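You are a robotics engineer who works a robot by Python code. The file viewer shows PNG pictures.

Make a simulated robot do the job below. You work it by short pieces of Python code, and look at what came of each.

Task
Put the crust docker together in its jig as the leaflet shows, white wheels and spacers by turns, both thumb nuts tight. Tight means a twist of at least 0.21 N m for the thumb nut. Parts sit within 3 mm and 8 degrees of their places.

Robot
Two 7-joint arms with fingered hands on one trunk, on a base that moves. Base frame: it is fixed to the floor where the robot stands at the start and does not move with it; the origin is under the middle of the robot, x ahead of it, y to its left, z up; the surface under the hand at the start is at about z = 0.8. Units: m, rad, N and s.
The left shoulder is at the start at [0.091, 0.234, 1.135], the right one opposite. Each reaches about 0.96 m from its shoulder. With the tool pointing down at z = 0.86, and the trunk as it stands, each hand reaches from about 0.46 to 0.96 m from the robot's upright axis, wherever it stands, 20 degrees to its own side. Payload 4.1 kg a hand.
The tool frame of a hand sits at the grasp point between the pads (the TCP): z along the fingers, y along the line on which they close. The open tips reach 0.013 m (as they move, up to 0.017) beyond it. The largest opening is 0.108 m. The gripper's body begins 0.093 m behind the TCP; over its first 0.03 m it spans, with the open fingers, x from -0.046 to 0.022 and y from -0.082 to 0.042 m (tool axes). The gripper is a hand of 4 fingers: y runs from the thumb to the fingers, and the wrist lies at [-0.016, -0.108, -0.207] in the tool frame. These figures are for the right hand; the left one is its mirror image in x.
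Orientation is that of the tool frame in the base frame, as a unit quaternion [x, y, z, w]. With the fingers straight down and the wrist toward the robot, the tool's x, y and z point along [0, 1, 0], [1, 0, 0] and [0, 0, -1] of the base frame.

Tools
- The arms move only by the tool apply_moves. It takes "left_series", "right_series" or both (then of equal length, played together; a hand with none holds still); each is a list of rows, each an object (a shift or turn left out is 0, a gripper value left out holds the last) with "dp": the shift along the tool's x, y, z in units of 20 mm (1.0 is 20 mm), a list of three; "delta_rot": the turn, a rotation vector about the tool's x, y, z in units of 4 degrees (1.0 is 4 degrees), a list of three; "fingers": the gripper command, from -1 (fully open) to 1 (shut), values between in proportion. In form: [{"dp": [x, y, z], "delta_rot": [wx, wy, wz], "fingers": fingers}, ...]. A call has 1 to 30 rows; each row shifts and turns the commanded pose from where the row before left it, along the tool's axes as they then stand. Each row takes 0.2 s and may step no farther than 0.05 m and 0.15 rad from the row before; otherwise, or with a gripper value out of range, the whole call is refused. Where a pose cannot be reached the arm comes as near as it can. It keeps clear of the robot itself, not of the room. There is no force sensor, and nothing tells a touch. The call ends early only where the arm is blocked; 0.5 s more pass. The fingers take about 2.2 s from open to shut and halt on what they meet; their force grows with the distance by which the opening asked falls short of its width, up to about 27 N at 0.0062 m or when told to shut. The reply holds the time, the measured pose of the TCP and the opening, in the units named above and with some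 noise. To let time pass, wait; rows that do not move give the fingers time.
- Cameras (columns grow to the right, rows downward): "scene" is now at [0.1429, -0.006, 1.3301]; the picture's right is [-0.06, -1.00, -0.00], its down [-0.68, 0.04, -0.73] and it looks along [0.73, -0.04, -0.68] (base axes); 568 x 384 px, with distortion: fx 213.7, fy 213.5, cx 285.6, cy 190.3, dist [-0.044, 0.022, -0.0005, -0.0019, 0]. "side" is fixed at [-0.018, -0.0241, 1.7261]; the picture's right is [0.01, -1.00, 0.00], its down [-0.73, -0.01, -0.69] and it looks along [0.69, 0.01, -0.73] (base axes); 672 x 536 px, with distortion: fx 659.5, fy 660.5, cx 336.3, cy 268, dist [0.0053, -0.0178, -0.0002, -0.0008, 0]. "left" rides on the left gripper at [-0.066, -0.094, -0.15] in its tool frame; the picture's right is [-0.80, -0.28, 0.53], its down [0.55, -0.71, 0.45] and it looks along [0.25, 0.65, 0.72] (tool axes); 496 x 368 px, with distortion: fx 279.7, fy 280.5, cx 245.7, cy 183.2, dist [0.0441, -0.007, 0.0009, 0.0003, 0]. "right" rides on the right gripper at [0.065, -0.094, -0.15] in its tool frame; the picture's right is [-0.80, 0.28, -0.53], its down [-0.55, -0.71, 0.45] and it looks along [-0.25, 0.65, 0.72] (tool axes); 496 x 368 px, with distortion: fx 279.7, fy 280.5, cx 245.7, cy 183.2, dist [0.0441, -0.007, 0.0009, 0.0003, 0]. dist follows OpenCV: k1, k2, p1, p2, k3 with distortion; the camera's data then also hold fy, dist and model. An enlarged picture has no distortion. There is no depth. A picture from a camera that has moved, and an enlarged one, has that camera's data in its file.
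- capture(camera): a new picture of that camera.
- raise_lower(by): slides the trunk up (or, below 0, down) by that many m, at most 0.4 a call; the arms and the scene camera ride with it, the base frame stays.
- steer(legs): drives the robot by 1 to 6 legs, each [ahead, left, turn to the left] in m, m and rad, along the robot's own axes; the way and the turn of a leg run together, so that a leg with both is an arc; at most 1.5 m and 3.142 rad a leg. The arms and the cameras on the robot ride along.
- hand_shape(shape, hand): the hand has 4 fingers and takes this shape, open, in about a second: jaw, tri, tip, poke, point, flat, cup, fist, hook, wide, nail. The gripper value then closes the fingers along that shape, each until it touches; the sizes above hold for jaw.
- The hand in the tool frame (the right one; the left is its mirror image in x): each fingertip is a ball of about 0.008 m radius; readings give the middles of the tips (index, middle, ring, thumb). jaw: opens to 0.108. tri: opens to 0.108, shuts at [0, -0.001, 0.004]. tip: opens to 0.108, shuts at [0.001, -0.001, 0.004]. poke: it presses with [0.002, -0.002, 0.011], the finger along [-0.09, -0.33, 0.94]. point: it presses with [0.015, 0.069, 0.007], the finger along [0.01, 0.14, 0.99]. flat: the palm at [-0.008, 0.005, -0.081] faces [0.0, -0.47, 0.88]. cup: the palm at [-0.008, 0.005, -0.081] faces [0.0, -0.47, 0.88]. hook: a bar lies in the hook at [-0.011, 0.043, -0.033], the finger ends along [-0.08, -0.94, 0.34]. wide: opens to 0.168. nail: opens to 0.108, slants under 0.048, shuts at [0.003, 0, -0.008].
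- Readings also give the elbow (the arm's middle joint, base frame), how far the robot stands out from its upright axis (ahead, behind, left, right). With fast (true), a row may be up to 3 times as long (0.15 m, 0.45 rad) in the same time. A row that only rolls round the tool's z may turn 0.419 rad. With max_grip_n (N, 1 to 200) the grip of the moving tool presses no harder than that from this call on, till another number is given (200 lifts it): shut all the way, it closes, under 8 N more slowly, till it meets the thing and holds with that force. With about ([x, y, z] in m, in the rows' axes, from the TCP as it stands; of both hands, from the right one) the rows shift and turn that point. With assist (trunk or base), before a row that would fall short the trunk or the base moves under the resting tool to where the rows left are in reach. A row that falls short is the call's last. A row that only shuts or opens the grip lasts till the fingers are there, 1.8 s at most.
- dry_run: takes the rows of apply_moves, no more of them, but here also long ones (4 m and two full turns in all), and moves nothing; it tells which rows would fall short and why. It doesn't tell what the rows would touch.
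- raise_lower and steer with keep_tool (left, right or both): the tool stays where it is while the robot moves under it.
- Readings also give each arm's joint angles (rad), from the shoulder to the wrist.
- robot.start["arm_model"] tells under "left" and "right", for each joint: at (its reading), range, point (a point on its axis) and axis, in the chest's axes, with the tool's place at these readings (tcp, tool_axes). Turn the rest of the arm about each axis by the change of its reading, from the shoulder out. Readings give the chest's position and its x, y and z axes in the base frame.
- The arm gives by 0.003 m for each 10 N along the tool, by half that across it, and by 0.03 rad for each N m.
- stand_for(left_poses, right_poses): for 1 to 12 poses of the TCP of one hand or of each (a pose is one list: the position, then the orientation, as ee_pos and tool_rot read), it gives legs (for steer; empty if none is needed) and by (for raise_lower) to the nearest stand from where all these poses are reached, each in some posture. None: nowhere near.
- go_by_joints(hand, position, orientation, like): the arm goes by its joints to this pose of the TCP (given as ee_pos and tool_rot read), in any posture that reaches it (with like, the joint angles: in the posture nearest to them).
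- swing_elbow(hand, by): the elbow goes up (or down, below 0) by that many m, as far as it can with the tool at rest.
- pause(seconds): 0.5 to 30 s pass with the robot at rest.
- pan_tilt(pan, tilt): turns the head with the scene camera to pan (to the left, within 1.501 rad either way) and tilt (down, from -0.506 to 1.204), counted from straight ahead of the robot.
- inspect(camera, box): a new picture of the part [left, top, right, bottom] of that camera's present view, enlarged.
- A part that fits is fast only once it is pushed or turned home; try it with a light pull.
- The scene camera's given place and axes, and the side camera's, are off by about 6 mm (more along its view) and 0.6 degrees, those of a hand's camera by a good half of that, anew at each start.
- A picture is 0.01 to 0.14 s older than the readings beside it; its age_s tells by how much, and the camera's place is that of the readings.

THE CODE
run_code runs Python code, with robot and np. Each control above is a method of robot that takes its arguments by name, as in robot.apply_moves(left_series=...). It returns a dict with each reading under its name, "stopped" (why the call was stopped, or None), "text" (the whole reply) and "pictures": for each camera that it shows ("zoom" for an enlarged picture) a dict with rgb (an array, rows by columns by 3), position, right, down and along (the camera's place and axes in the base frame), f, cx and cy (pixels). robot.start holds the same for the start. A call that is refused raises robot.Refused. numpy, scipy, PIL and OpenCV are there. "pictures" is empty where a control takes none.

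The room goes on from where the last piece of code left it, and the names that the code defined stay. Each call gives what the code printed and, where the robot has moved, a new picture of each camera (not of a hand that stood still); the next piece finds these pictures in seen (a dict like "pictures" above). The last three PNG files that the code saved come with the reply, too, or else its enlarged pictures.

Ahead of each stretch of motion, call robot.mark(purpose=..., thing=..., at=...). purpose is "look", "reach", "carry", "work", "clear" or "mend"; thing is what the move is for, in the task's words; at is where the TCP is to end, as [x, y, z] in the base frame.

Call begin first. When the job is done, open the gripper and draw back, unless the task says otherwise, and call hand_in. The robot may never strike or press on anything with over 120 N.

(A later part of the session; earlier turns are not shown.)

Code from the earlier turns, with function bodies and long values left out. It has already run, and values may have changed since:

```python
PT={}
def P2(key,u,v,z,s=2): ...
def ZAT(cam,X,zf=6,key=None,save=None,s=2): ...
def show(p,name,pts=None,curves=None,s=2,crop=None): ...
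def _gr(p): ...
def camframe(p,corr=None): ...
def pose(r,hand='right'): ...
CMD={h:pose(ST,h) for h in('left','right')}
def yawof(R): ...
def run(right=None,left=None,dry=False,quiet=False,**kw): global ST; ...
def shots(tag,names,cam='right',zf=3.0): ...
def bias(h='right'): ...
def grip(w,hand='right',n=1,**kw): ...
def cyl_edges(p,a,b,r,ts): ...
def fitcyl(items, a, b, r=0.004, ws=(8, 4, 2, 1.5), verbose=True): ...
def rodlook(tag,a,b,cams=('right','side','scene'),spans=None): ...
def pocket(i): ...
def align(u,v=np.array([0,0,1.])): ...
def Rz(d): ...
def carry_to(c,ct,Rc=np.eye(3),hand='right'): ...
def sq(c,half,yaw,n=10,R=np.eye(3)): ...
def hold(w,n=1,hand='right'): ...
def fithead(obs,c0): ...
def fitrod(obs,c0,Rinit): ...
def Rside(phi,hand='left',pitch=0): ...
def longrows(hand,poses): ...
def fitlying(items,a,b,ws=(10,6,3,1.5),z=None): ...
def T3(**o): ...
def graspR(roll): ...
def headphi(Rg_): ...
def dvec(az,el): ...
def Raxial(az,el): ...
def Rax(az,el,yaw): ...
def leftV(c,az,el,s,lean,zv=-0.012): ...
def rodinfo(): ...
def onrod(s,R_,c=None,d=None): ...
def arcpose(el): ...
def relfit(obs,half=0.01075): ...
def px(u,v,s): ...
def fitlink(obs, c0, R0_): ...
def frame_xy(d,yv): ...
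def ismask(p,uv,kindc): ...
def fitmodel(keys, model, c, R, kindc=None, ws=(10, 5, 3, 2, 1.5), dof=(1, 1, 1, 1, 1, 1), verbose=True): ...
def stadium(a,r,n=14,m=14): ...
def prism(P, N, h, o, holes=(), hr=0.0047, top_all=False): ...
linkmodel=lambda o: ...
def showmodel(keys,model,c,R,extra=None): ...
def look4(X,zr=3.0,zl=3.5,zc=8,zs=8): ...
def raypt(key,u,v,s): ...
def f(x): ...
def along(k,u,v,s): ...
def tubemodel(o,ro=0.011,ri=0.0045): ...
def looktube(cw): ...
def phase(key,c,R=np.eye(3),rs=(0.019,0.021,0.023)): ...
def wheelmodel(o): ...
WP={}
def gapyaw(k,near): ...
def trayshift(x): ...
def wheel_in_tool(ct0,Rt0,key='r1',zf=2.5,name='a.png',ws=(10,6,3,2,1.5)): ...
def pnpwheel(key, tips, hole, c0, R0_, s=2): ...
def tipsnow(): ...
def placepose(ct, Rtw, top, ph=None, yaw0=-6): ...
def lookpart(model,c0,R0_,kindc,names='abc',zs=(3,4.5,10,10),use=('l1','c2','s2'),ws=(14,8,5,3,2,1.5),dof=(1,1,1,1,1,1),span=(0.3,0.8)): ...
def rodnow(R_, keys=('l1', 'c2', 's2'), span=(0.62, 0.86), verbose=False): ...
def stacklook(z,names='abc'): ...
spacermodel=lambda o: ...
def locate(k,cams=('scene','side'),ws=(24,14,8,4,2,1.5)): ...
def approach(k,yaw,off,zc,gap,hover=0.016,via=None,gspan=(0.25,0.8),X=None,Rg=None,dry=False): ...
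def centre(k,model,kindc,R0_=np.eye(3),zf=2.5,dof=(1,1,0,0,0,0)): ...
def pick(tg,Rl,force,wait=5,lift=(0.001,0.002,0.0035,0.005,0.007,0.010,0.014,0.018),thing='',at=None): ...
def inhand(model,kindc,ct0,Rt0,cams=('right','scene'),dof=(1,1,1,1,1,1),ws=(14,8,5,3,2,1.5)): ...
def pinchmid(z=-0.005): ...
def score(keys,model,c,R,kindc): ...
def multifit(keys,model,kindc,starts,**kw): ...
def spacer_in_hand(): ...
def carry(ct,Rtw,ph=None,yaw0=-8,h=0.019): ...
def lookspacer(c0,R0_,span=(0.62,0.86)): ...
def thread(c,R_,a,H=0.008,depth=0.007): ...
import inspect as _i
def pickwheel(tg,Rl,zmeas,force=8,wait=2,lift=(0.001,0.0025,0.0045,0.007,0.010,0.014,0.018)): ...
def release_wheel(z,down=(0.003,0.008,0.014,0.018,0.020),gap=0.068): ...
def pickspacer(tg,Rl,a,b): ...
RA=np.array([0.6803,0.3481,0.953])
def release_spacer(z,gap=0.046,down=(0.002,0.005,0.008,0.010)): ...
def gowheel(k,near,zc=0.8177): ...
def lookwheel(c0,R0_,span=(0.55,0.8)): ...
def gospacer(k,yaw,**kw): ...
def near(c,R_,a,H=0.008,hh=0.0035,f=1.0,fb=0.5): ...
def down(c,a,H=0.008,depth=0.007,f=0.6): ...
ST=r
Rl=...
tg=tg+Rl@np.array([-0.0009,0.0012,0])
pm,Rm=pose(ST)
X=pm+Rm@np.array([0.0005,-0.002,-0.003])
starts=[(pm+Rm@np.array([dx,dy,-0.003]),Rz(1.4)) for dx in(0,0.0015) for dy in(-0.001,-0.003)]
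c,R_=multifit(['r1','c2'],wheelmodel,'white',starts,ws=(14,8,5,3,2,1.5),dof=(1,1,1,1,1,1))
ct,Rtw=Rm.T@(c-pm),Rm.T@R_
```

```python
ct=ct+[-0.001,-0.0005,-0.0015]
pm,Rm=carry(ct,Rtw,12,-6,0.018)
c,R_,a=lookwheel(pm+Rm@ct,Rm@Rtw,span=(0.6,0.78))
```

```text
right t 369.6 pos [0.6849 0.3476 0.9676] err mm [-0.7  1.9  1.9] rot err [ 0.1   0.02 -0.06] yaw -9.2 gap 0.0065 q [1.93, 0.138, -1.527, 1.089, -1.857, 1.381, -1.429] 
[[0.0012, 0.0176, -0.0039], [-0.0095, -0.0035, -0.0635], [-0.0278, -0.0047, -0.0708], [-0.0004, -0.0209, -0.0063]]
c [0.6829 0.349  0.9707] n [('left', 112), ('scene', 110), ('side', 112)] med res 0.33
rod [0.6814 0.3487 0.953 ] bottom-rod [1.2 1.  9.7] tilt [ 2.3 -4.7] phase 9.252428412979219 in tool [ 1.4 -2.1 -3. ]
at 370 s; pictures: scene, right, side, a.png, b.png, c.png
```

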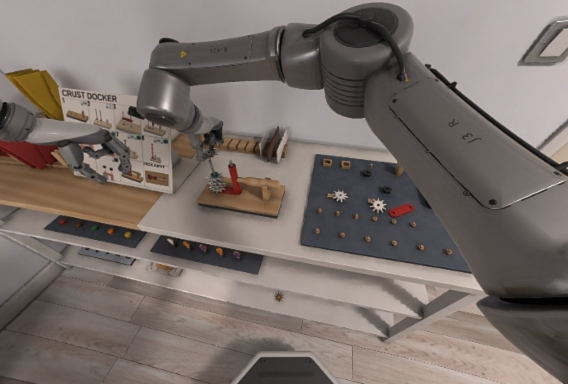

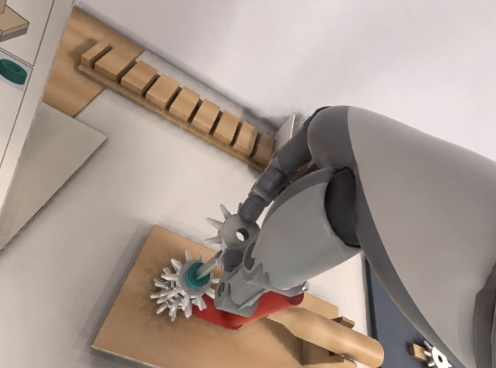

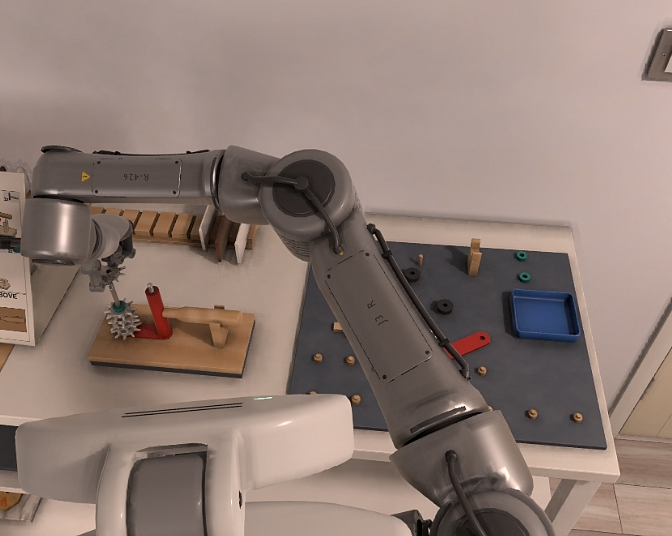

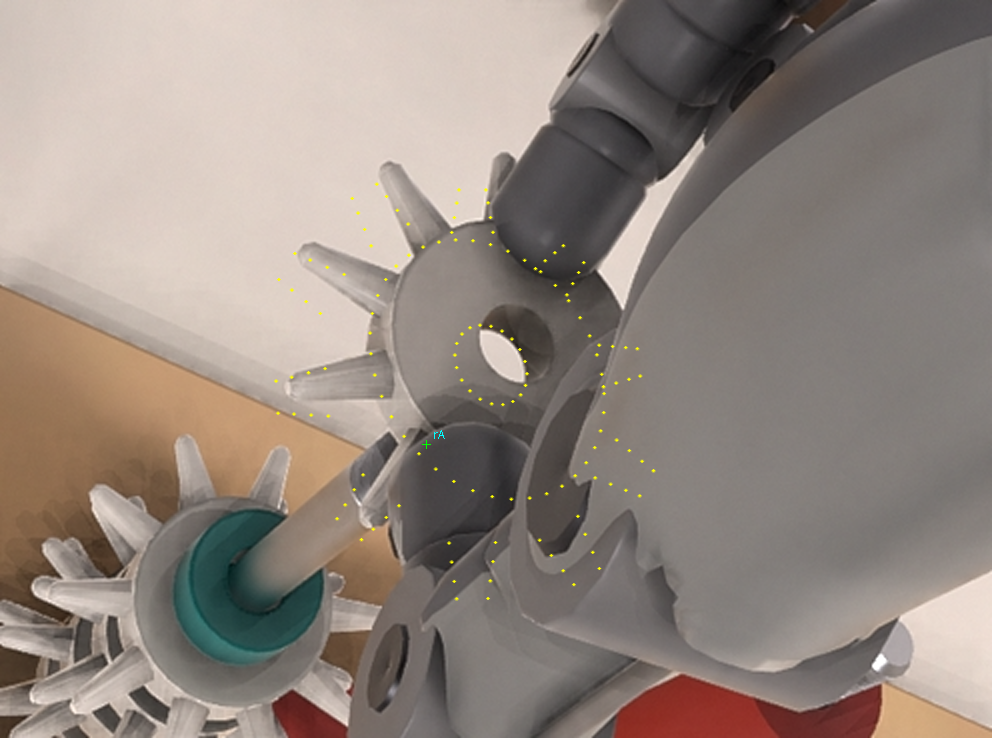

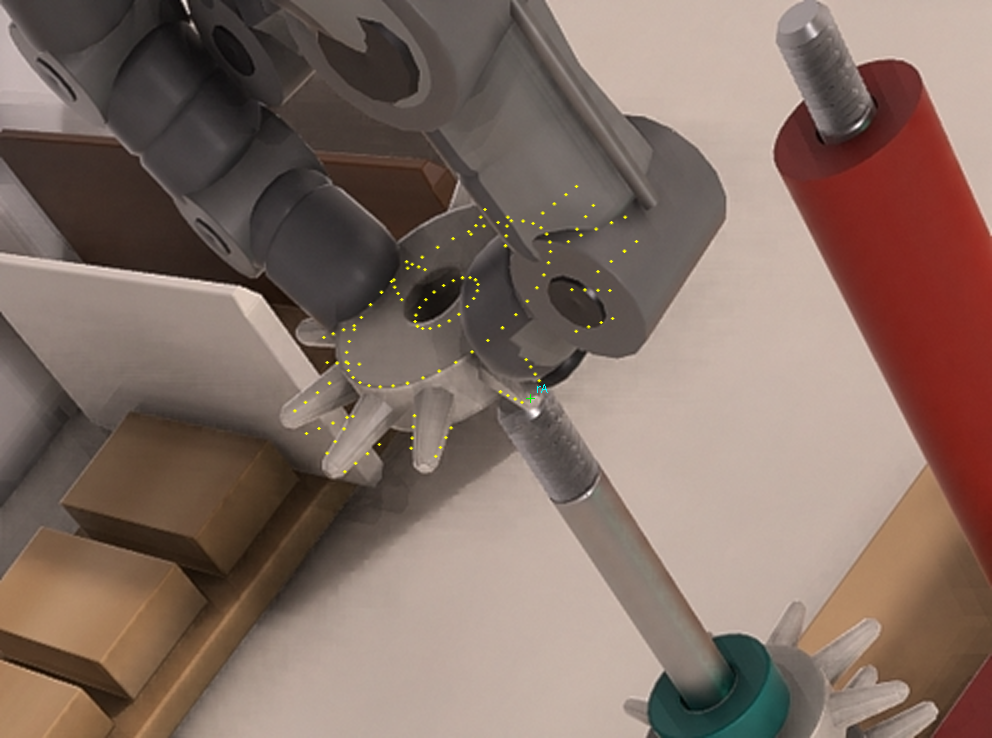

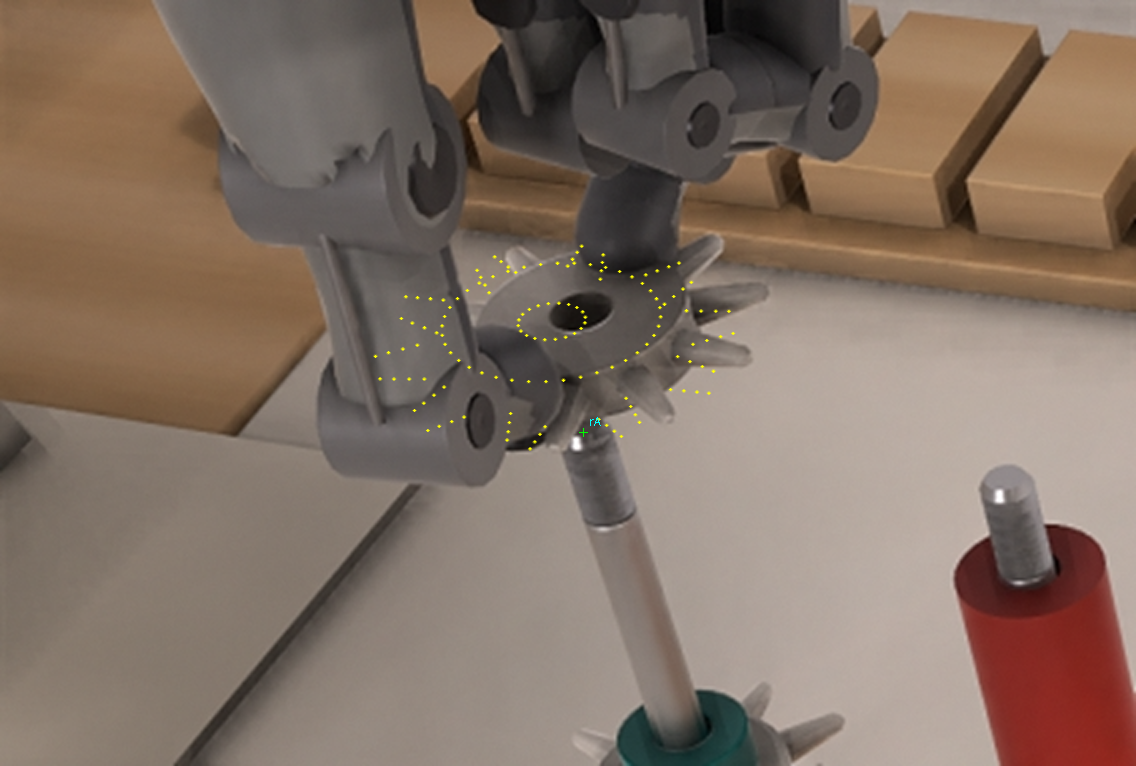

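```python
def lookwheel(c0,R0_,span=(0.55,0.8),multi=True):
    X=np.array(c0)+[0,0,-0.012]; pm,Rm=pose(ST)
    ZAT('right',[c0],3,'r1'); ZAT('left',[X],4.5,'l1'); ZAT('scene',[X],10,'c2'); ZAT('side',[X],10,'s2')
    starts=[(c0+Rm@np.array([0,dy,dz]),R0_) for dy in((0,-0.003,0.003,0.0055) if multi else (0,)) for dz in((0,-0.0025) if multi else (0,))]
    c,R_=multifit(['l1','c2','s2'],wheelmodel,None,starts,ws=(12,8,5,3,2,1.5),dof=(1,1,1,1,1,1))
    showmodel(['r1','l1','c2'],wheelmodel,c,R_,{'rA':RA}); a=rodnow(RA,span=span)
    print('rod',a,'bottom-rod',((c-0.008*R_[:,2]-a)*1000).round(1),'tilt',np.degrees(R_[:2,2]).round(1),'phase',np.degrees(np.arctan2(R_[1,0],R_[0,0]))%36,'in tool',(Rm.T@(c-pm)*1000).round(1))
    return c,R_,a
c,R_,a=lookwheel(pm+Rm@(ct+[-0.001,0.001,0]),Rm@Rtw,span=(0.6,0.78))
```

```text
score 192.8
rod [0.6814 0.3487 0.953 ] bottom-rod [ 6.3 -2.   8.4] tilt [-2.8  0.7] phase 9.737357121191332 in tool [-0.3  2.6 -1.8]
at 370 s; pictures: a.png, b.png, c.png
```

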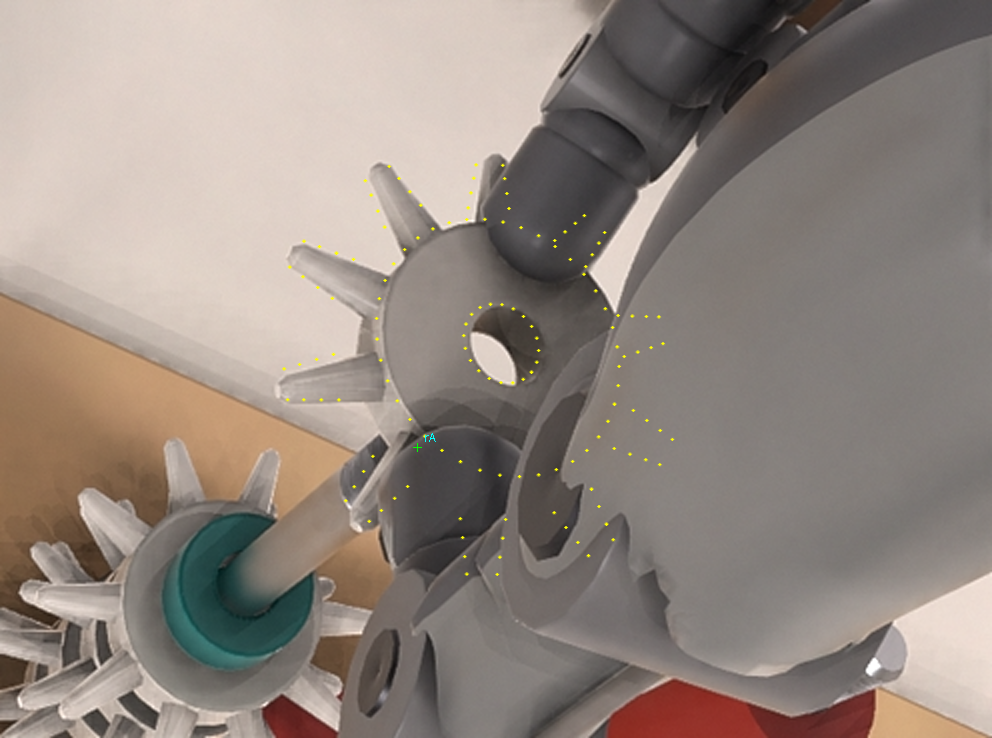

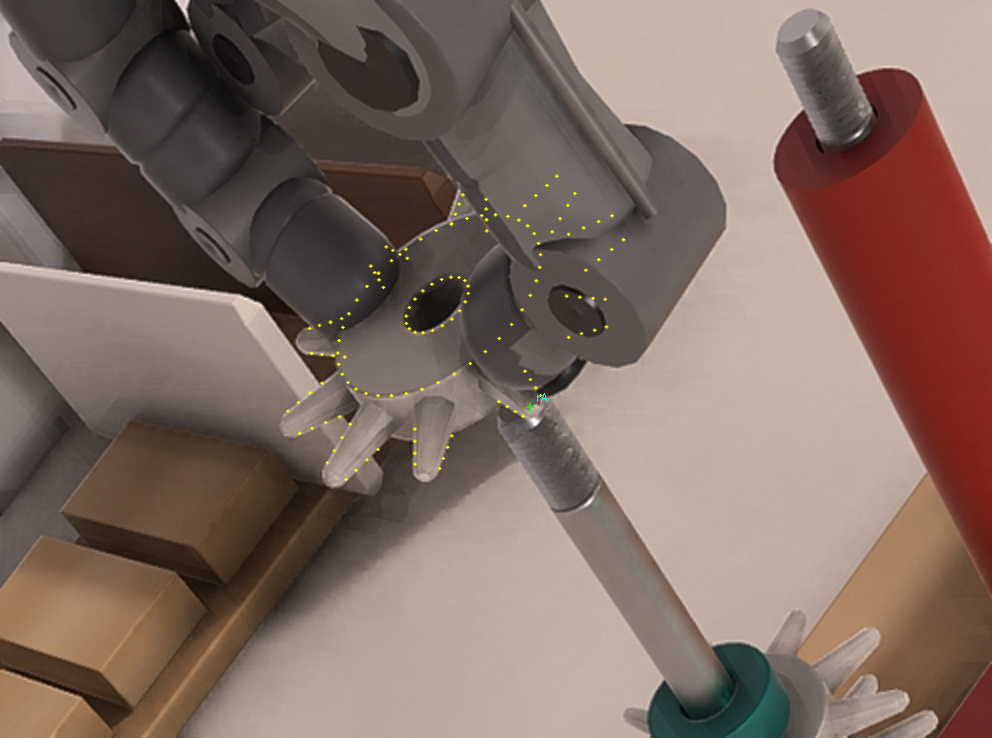

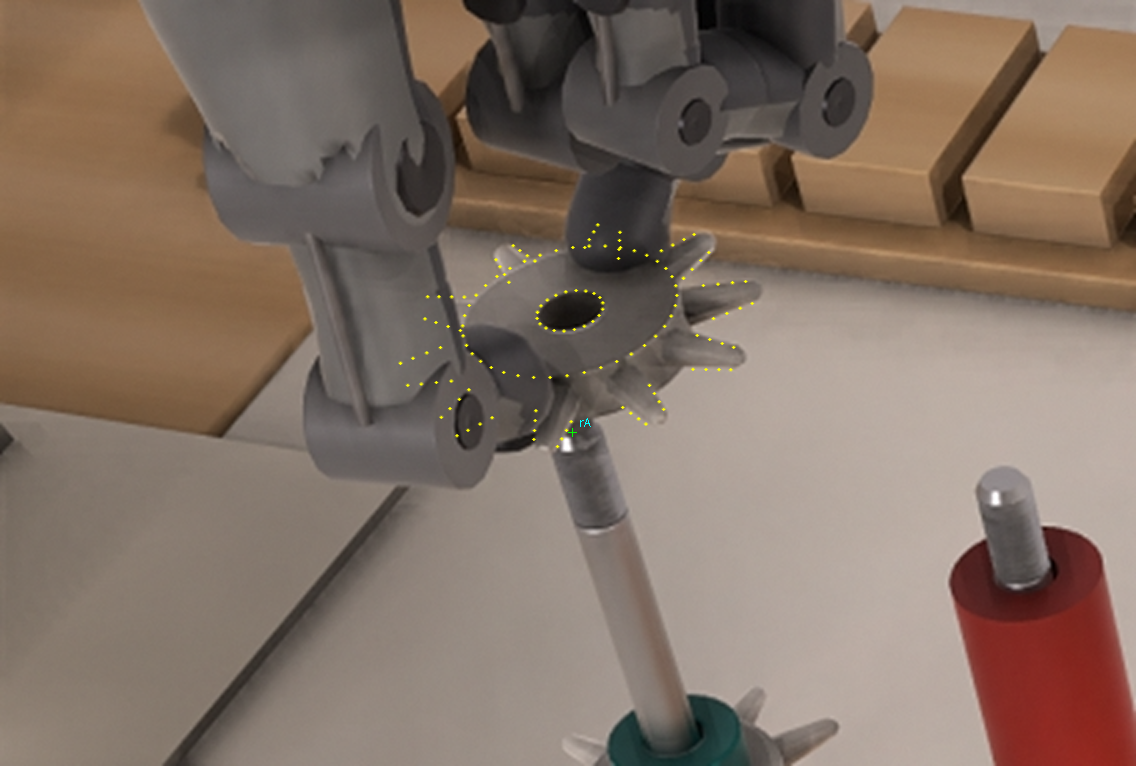

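```python
c1,R1=near(c,R_,a,f=0.9,fb=0.2)
c,R_,a=lookwheel(c1,R1,span=(0.6,0.78))
if np.linalg.norm((c-a)[:2])<0.0013:
    c1=down(c,a); c,R_,a=lookwheel(c1,R_,span=(0.6,0.78),multi=False)
```

```text
right t 370.7 pos [0.6789 0.3481 0.9612] err mm [-0.8  0.3  0.3] rot err [-0.15 -0.21 -0.12] yaw -9.2 gap 0.0065 q [1.916, 0.134, -1.515, 1.077, -1.836, 1.381, -1.443] 
score 177.7
rod [0.6814 0.3487 0.953 ] bottom-rod [ 1.1 -0.1  3.5] tilt [-0.8  0.6] phase 9.424403782338633 in tool [ 1.5  3.4 -3.2]
right t 372.0 pos [0.6766 0.3493 0.9512] err mm [-2.5  1.5  0.8] rot err [-0.08 -0.3  -0.04] yaw -9.2 gap 0.0065 q [1.904, 0.127, -1.525, 1.082, -1.847, 1.372, -1.429] 
[[0.0012, 0.0176, -0.0039], [-0.0095, -0.0035, -0.0635], [-0.0278, -0.0047, -0.0708], [-0.0004, -0.0209, -0.0063]]
score 188.7
rod [0.6814 0.3487 0.953 ] bottom-rod [-0.5 -0.  -7.5] tilt [-0.6  1. ] phase 9.332993343509147 in tool [ 0.4  4.2 -2.3]
at 372 s; pictures: scene, right, side, a.png, b.png, c.png
```

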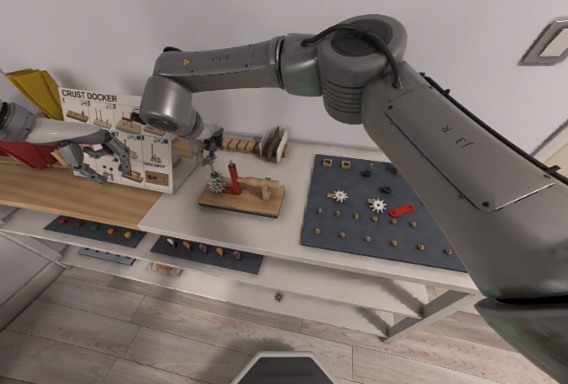

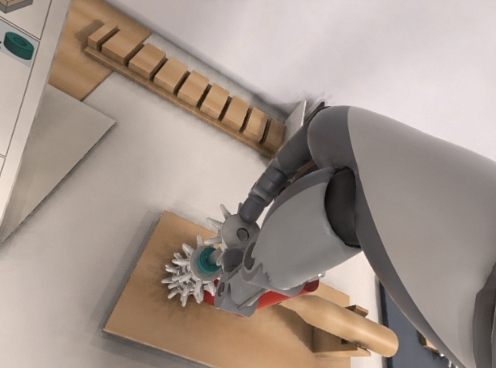

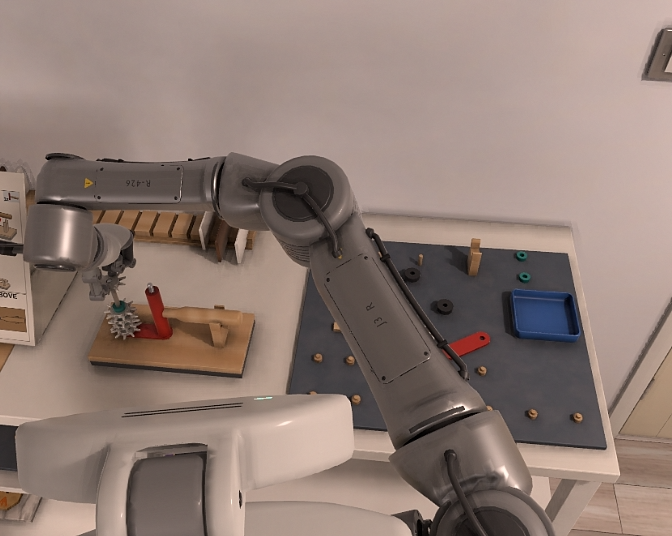

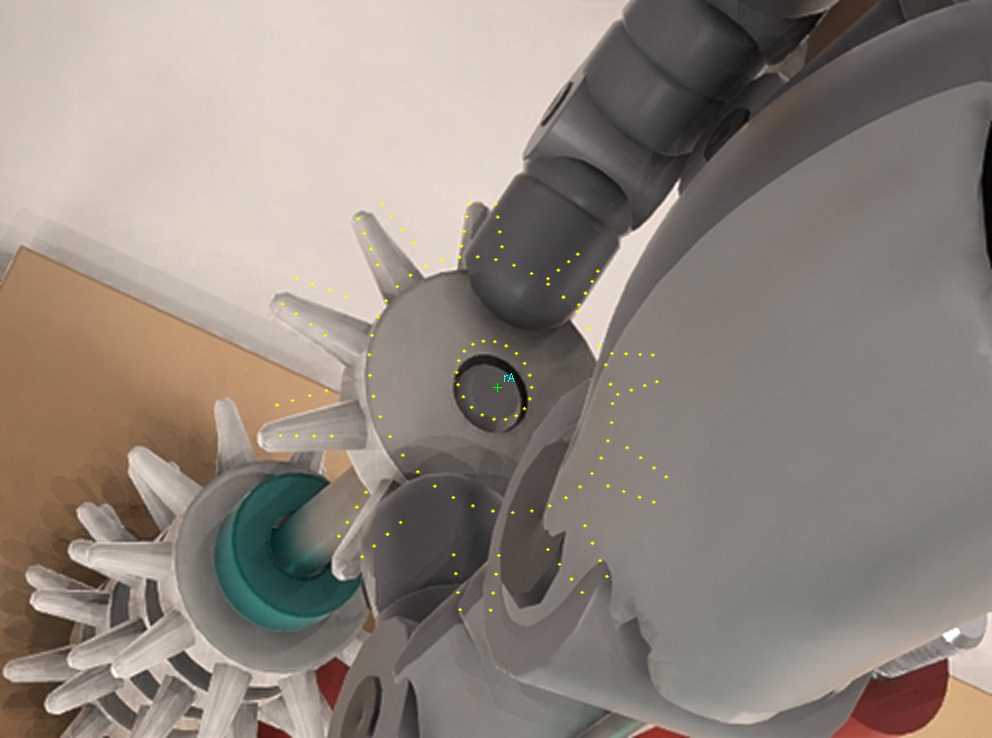

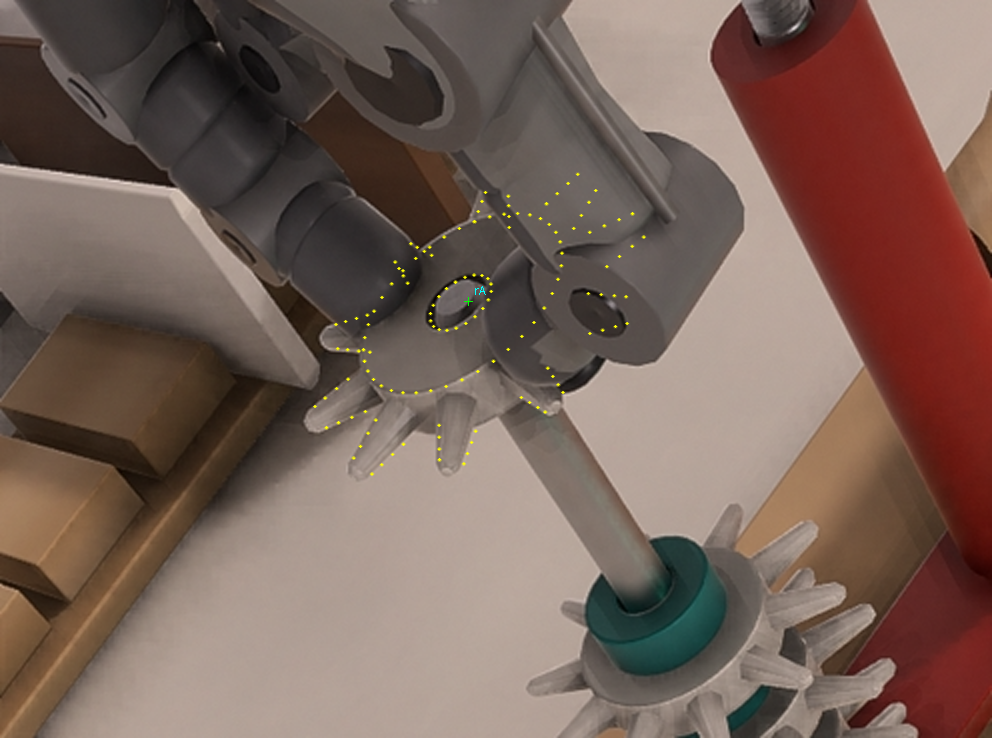

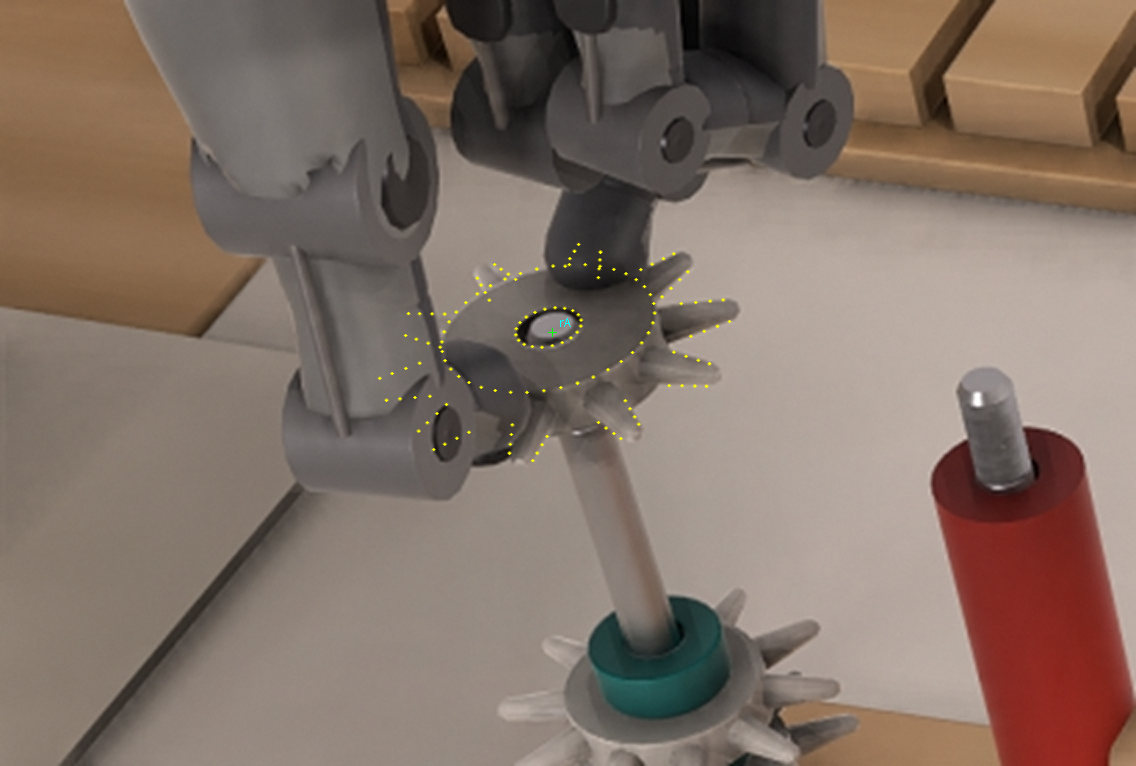

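```python
release_wheel(0.9025)
o5=locate('S5',cams=('side',)); o6=locate('S6',cams=('side',))
p=ZAT('side',[PT['S5'],PT['S6']+[0,0.05,0]],4,'s3'); show(p,'c.png',{'S5':PT['S5'],'S6':PT['S6']},s=1.5)
```

```text
right t 373.3 pos [0.6789 0.3501 0.9301] err mm [-0.2  2.3 -0.3] rot err [-0.08 -0.3  -0.04] yaw -9.2 gap 0.0065 q [1.881, 0.112, -1.543, 1.077, -1.862, 1.353, -1.412] 
[[0.0012, 0.0176, -0.0039], [-0.0095, -0.0035, -0.0635], [-0.0278, -0.0047, -0.0708], [-0.0004, -0.0209, -0.0063]]
right t 374.5 pos [0.6791 0.3499 0.9304] err mm [-0.   2.1  0. ] rot err [-0.08 -0.3  -0.04] yaw -9.2 gap 0.068 q [1.881, 0.112, -1.543, 1.079, -1.864, 1.353, -1.412] 
[[0.0002, 0.0424, 0.0034], [-0.0095, -0.0039, -0.0514], [-0.0267, -0.0084, -0.0604], [-0.0041, -0.0418, 0.0004]]
c [0.6807 0.3484 0.9019] n [('left', 128), ('scene', 132), ('side', 121)] med res 0.25
phase 12.236929244884887
S5 sideS5 [ 0.8282 -0.3642  0.8178] [-0.3  0.2 -0. ] -0.0
S6 sideS6 [ 0.8844 -0.3686  0.8178] [-0.3 -0.  -0. ] -0.0
at 375 s; pictures: scene, right, side, a.png, b.png, c.png
```

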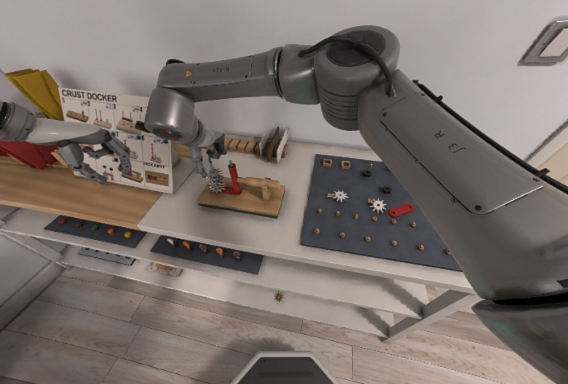

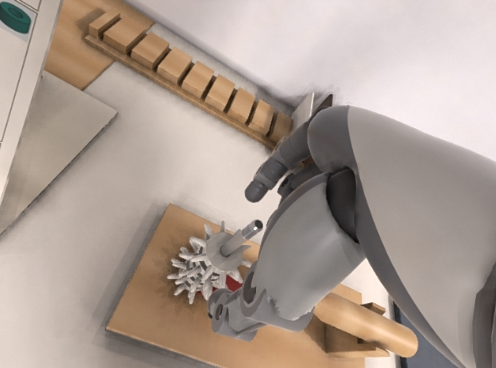

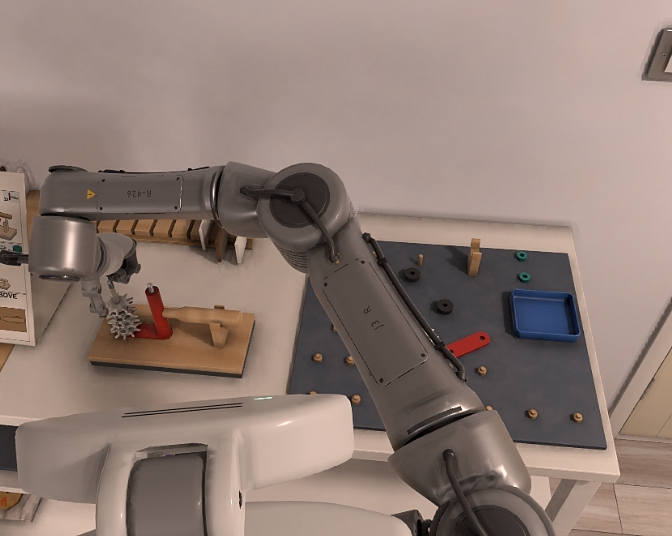

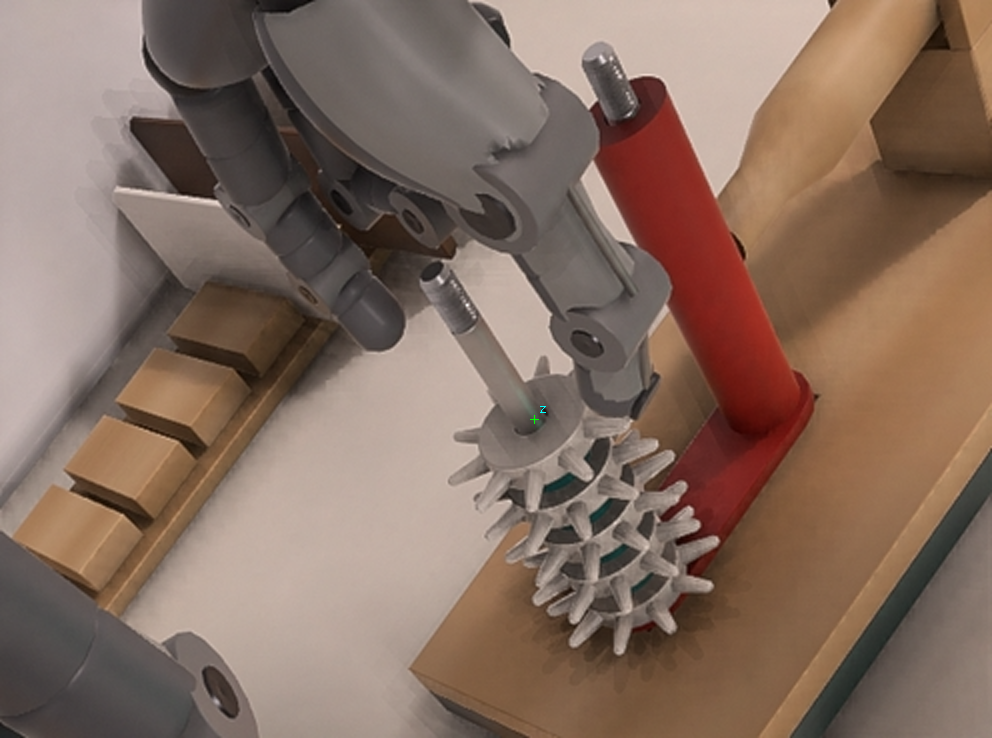

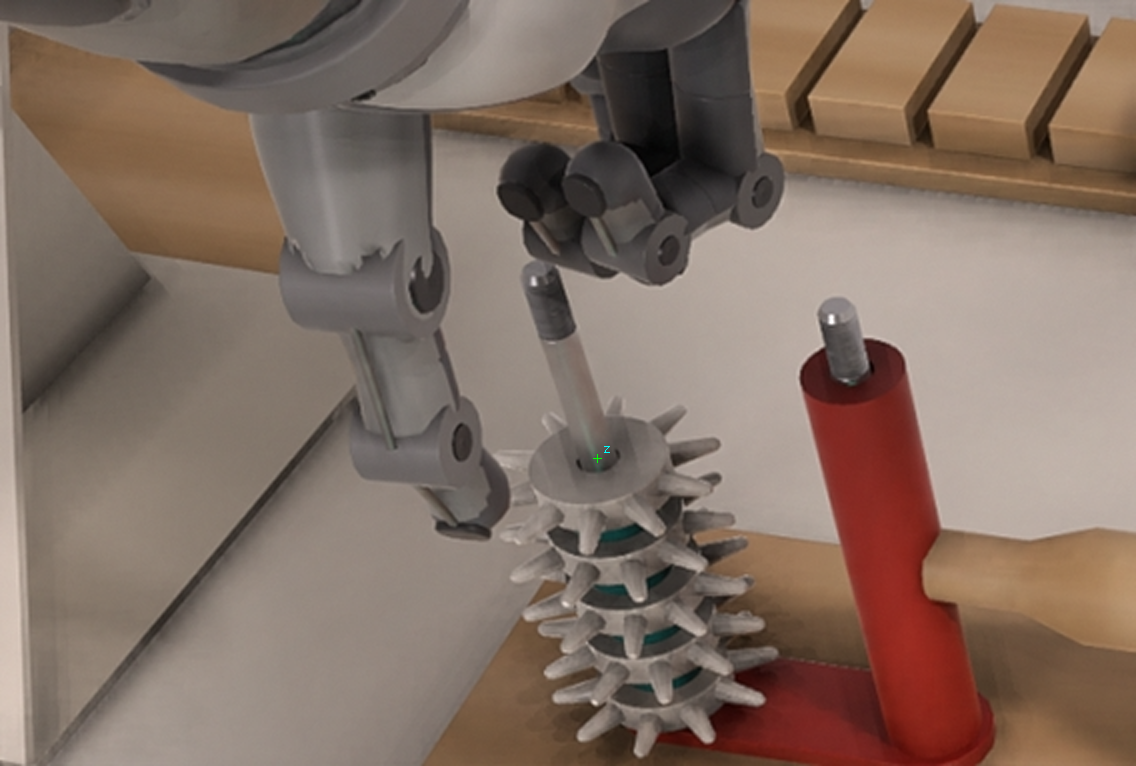

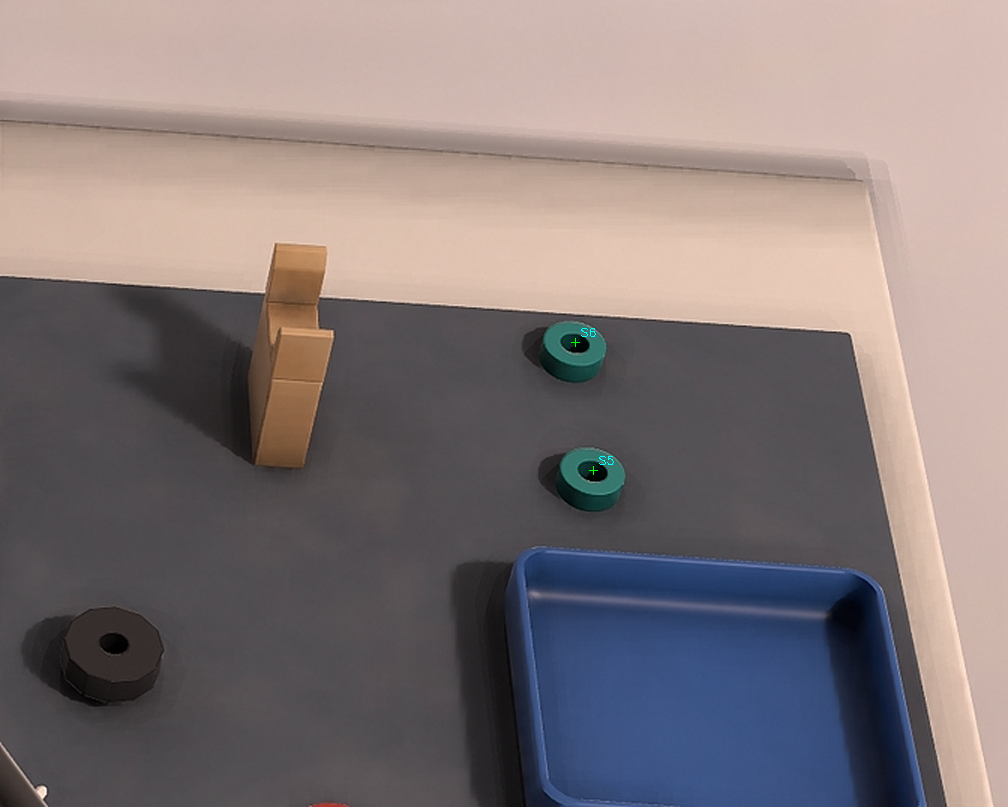

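```python
print('tray near wall top/bottom', P2('s3',700,555,0.83,1.5),P2('s3',535,548,0.83,1.5),P2('s3',510,575,0.83,1.5),P2('s3',875,575,0.83,1.5))
print('stand base',P2('s3',255,465,0.81,1.5),P2('s3',305,466,0.81,1.5),'top',P2('s3',332,331,0.87,1.5),P2('s3',326,247,0.87,1.5))
print('wall',P2('s3',575,168,0.803,1.5))
PT['S5']=np.array([0.8283,-0.3643,0.8178]); PT['S6']=np.array([0.8845,-0.3686,0.8178])
for k,yw in(('S5',-40),('S6',-20)):
    r=robot.dry_run(right_series=longrows('right',[(CMD['right'][0]+[0,0,0.06],CMD['right'][1]),(PT[k]+[0,0,0.13],yw),(PT[k]+[0,0,-0.01],yw)])); print(r['text'])
```

```text
tray near wall top/bottom [ 0.7825 -0.3861  0.83  ] [ 0.7845 -0.3366  0.83  ] [ 0.7735 -0.3272  0.83  ] [ 0.7753 -0.4373  0.83  ]
stand base [ 0.8361 -0.2608  0.81  ] [ 0.836  -0.2766  0.81  ] top [ 0.8366 -0.2757  0.87  ] [ 0.8736 -0.2787  0.87  ]
wall [ 0.9837 -0.389   0.803 ]
every row is in reach
right fingertips at the last pose, as now bent (base frame): [[0.858, -0.389, 0.805], [0.817, -0.366, 0.859], [0.802, -0.377, 0.868], [0.791, -0.338, 0.807]]
every row is in reach
right fingertips at the last pose, as now bent (base frame): [[0.922, -0.381, 0.805], [0.875, -0.373, 0.859], [0.865, -0.389, 0.868], [0.841, -0.356, 0.807]]
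at 375 s; pictures: scene, side
```

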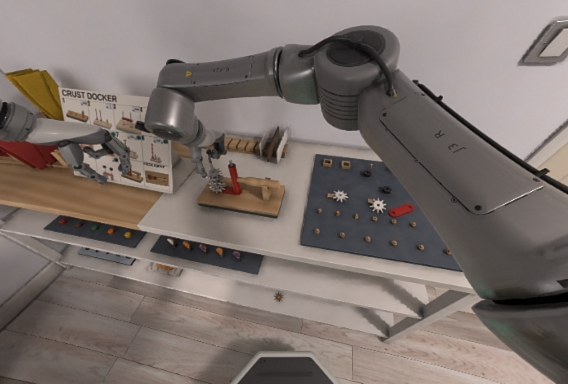

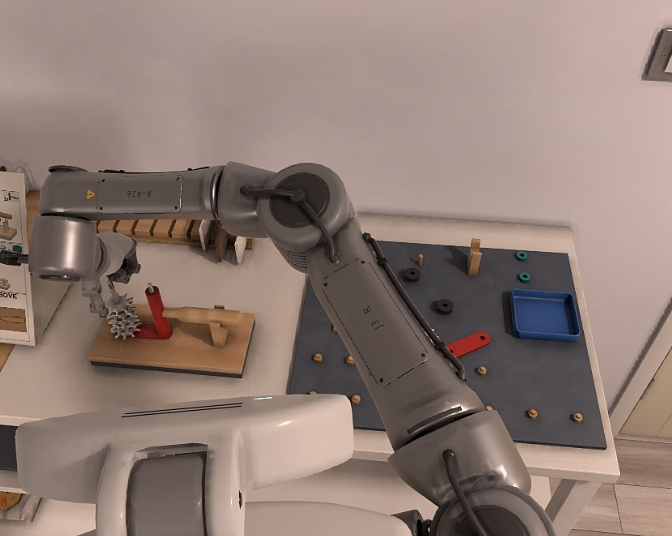

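```python
r=robot.dry_run(right_series=longrows('right',[(CMD['right'][0]+[0,0,0.06],CMD['right'][1]),(PT['S5']+[0,0,0.13],-65),(PT['S5']+[0,0,-0.01],-65)])); print(r['text'])
if 'every row' in r['text']: tg,Rl,a,b=gospacer('S5',-65,hover=0.022)
```

```text
every row is in reach
right fingertips at the last pose, as now bent (base frame): [[0.844, -0.4, 0.805], [0.816, -0.362, 0.859], [0.798, -0.366, 0.868], [0.804, -0.325, 0.807]]
right t 379.9 pos [ 0.8262 -0.3638  0.8299] err mm [-3.5  2.2  0.5] rot err [ 0.14 -0.09 -0.04] yaw -65.0 gap 0.0302 q [1.501, 1.176, -1.813, 1.241, -1.906, 1.227, -1.368] 
[[0.0015, 0.0232, -0.0072], [-0.0095, -0.0039, -0.0514], [-0.0267, -0.0084, -0.0604], [0.0002, -0.0237, -0.009]]
c [ 0.829  -0.3649  0.8178] n [('right', 81)] med res 0.16
in tool by hand cam [ 2.   2.2 12.1] by FK [ 1.7  1.4 12.1]
at 380 s; pictures: scene, right, side, a.png
```

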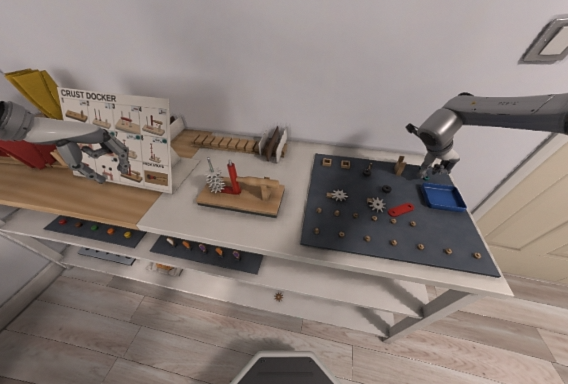

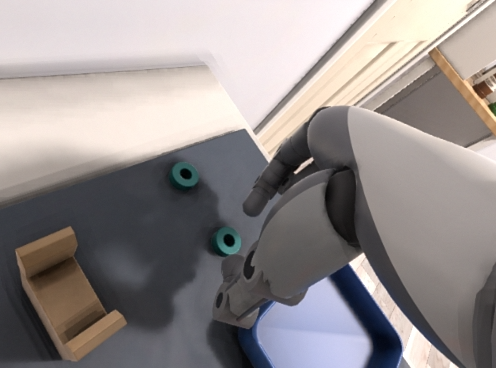

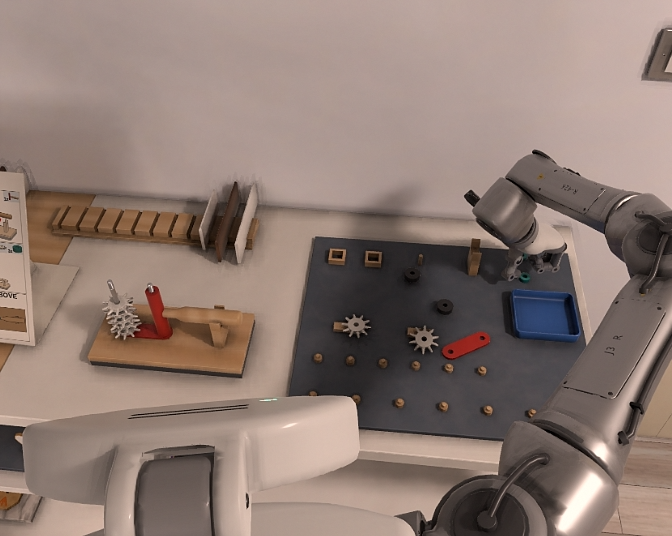

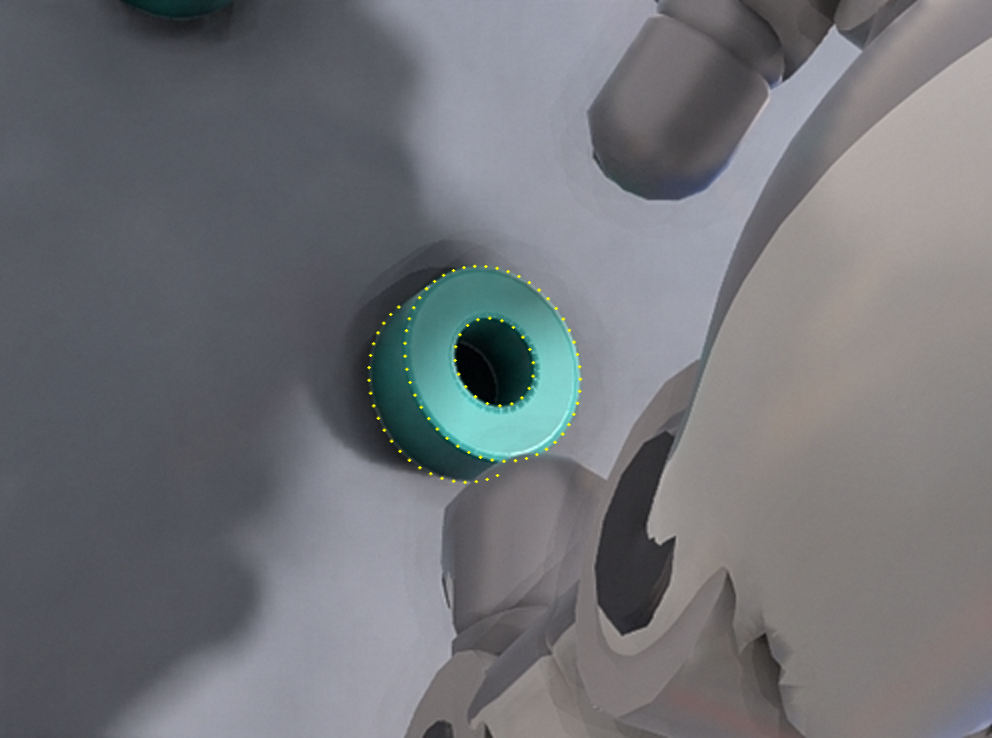

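```python
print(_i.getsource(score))
ct,Rtw=pickspacer(tg,Rl,a,b)
```

```text
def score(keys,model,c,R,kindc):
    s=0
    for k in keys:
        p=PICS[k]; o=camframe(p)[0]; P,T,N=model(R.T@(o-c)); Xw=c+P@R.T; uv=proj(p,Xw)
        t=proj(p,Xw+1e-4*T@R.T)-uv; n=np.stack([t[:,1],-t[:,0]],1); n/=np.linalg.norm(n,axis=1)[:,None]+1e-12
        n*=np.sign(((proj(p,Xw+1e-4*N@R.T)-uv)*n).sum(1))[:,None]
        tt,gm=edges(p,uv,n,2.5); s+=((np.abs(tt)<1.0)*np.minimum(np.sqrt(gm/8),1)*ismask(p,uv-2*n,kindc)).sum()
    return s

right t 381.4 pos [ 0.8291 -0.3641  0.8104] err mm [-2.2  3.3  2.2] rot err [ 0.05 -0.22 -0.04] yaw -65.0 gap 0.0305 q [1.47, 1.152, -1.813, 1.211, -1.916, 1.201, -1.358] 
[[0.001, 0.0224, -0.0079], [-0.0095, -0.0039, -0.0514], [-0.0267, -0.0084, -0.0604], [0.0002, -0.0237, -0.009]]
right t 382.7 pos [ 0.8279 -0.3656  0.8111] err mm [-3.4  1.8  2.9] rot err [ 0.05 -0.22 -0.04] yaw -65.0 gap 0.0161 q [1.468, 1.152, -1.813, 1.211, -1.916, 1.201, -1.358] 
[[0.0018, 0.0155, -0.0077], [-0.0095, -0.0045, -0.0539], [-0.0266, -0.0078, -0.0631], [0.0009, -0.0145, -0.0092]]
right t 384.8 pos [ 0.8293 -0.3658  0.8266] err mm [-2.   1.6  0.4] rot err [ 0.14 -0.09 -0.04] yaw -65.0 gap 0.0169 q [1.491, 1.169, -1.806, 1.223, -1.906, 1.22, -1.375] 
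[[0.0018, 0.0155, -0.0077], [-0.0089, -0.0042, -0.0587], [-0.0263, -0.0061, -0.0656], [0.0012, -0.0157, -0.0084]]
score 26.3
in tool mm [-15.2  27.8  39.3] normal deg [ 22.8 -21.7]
at 385 s; pictures: scene, right, side, a.png
```

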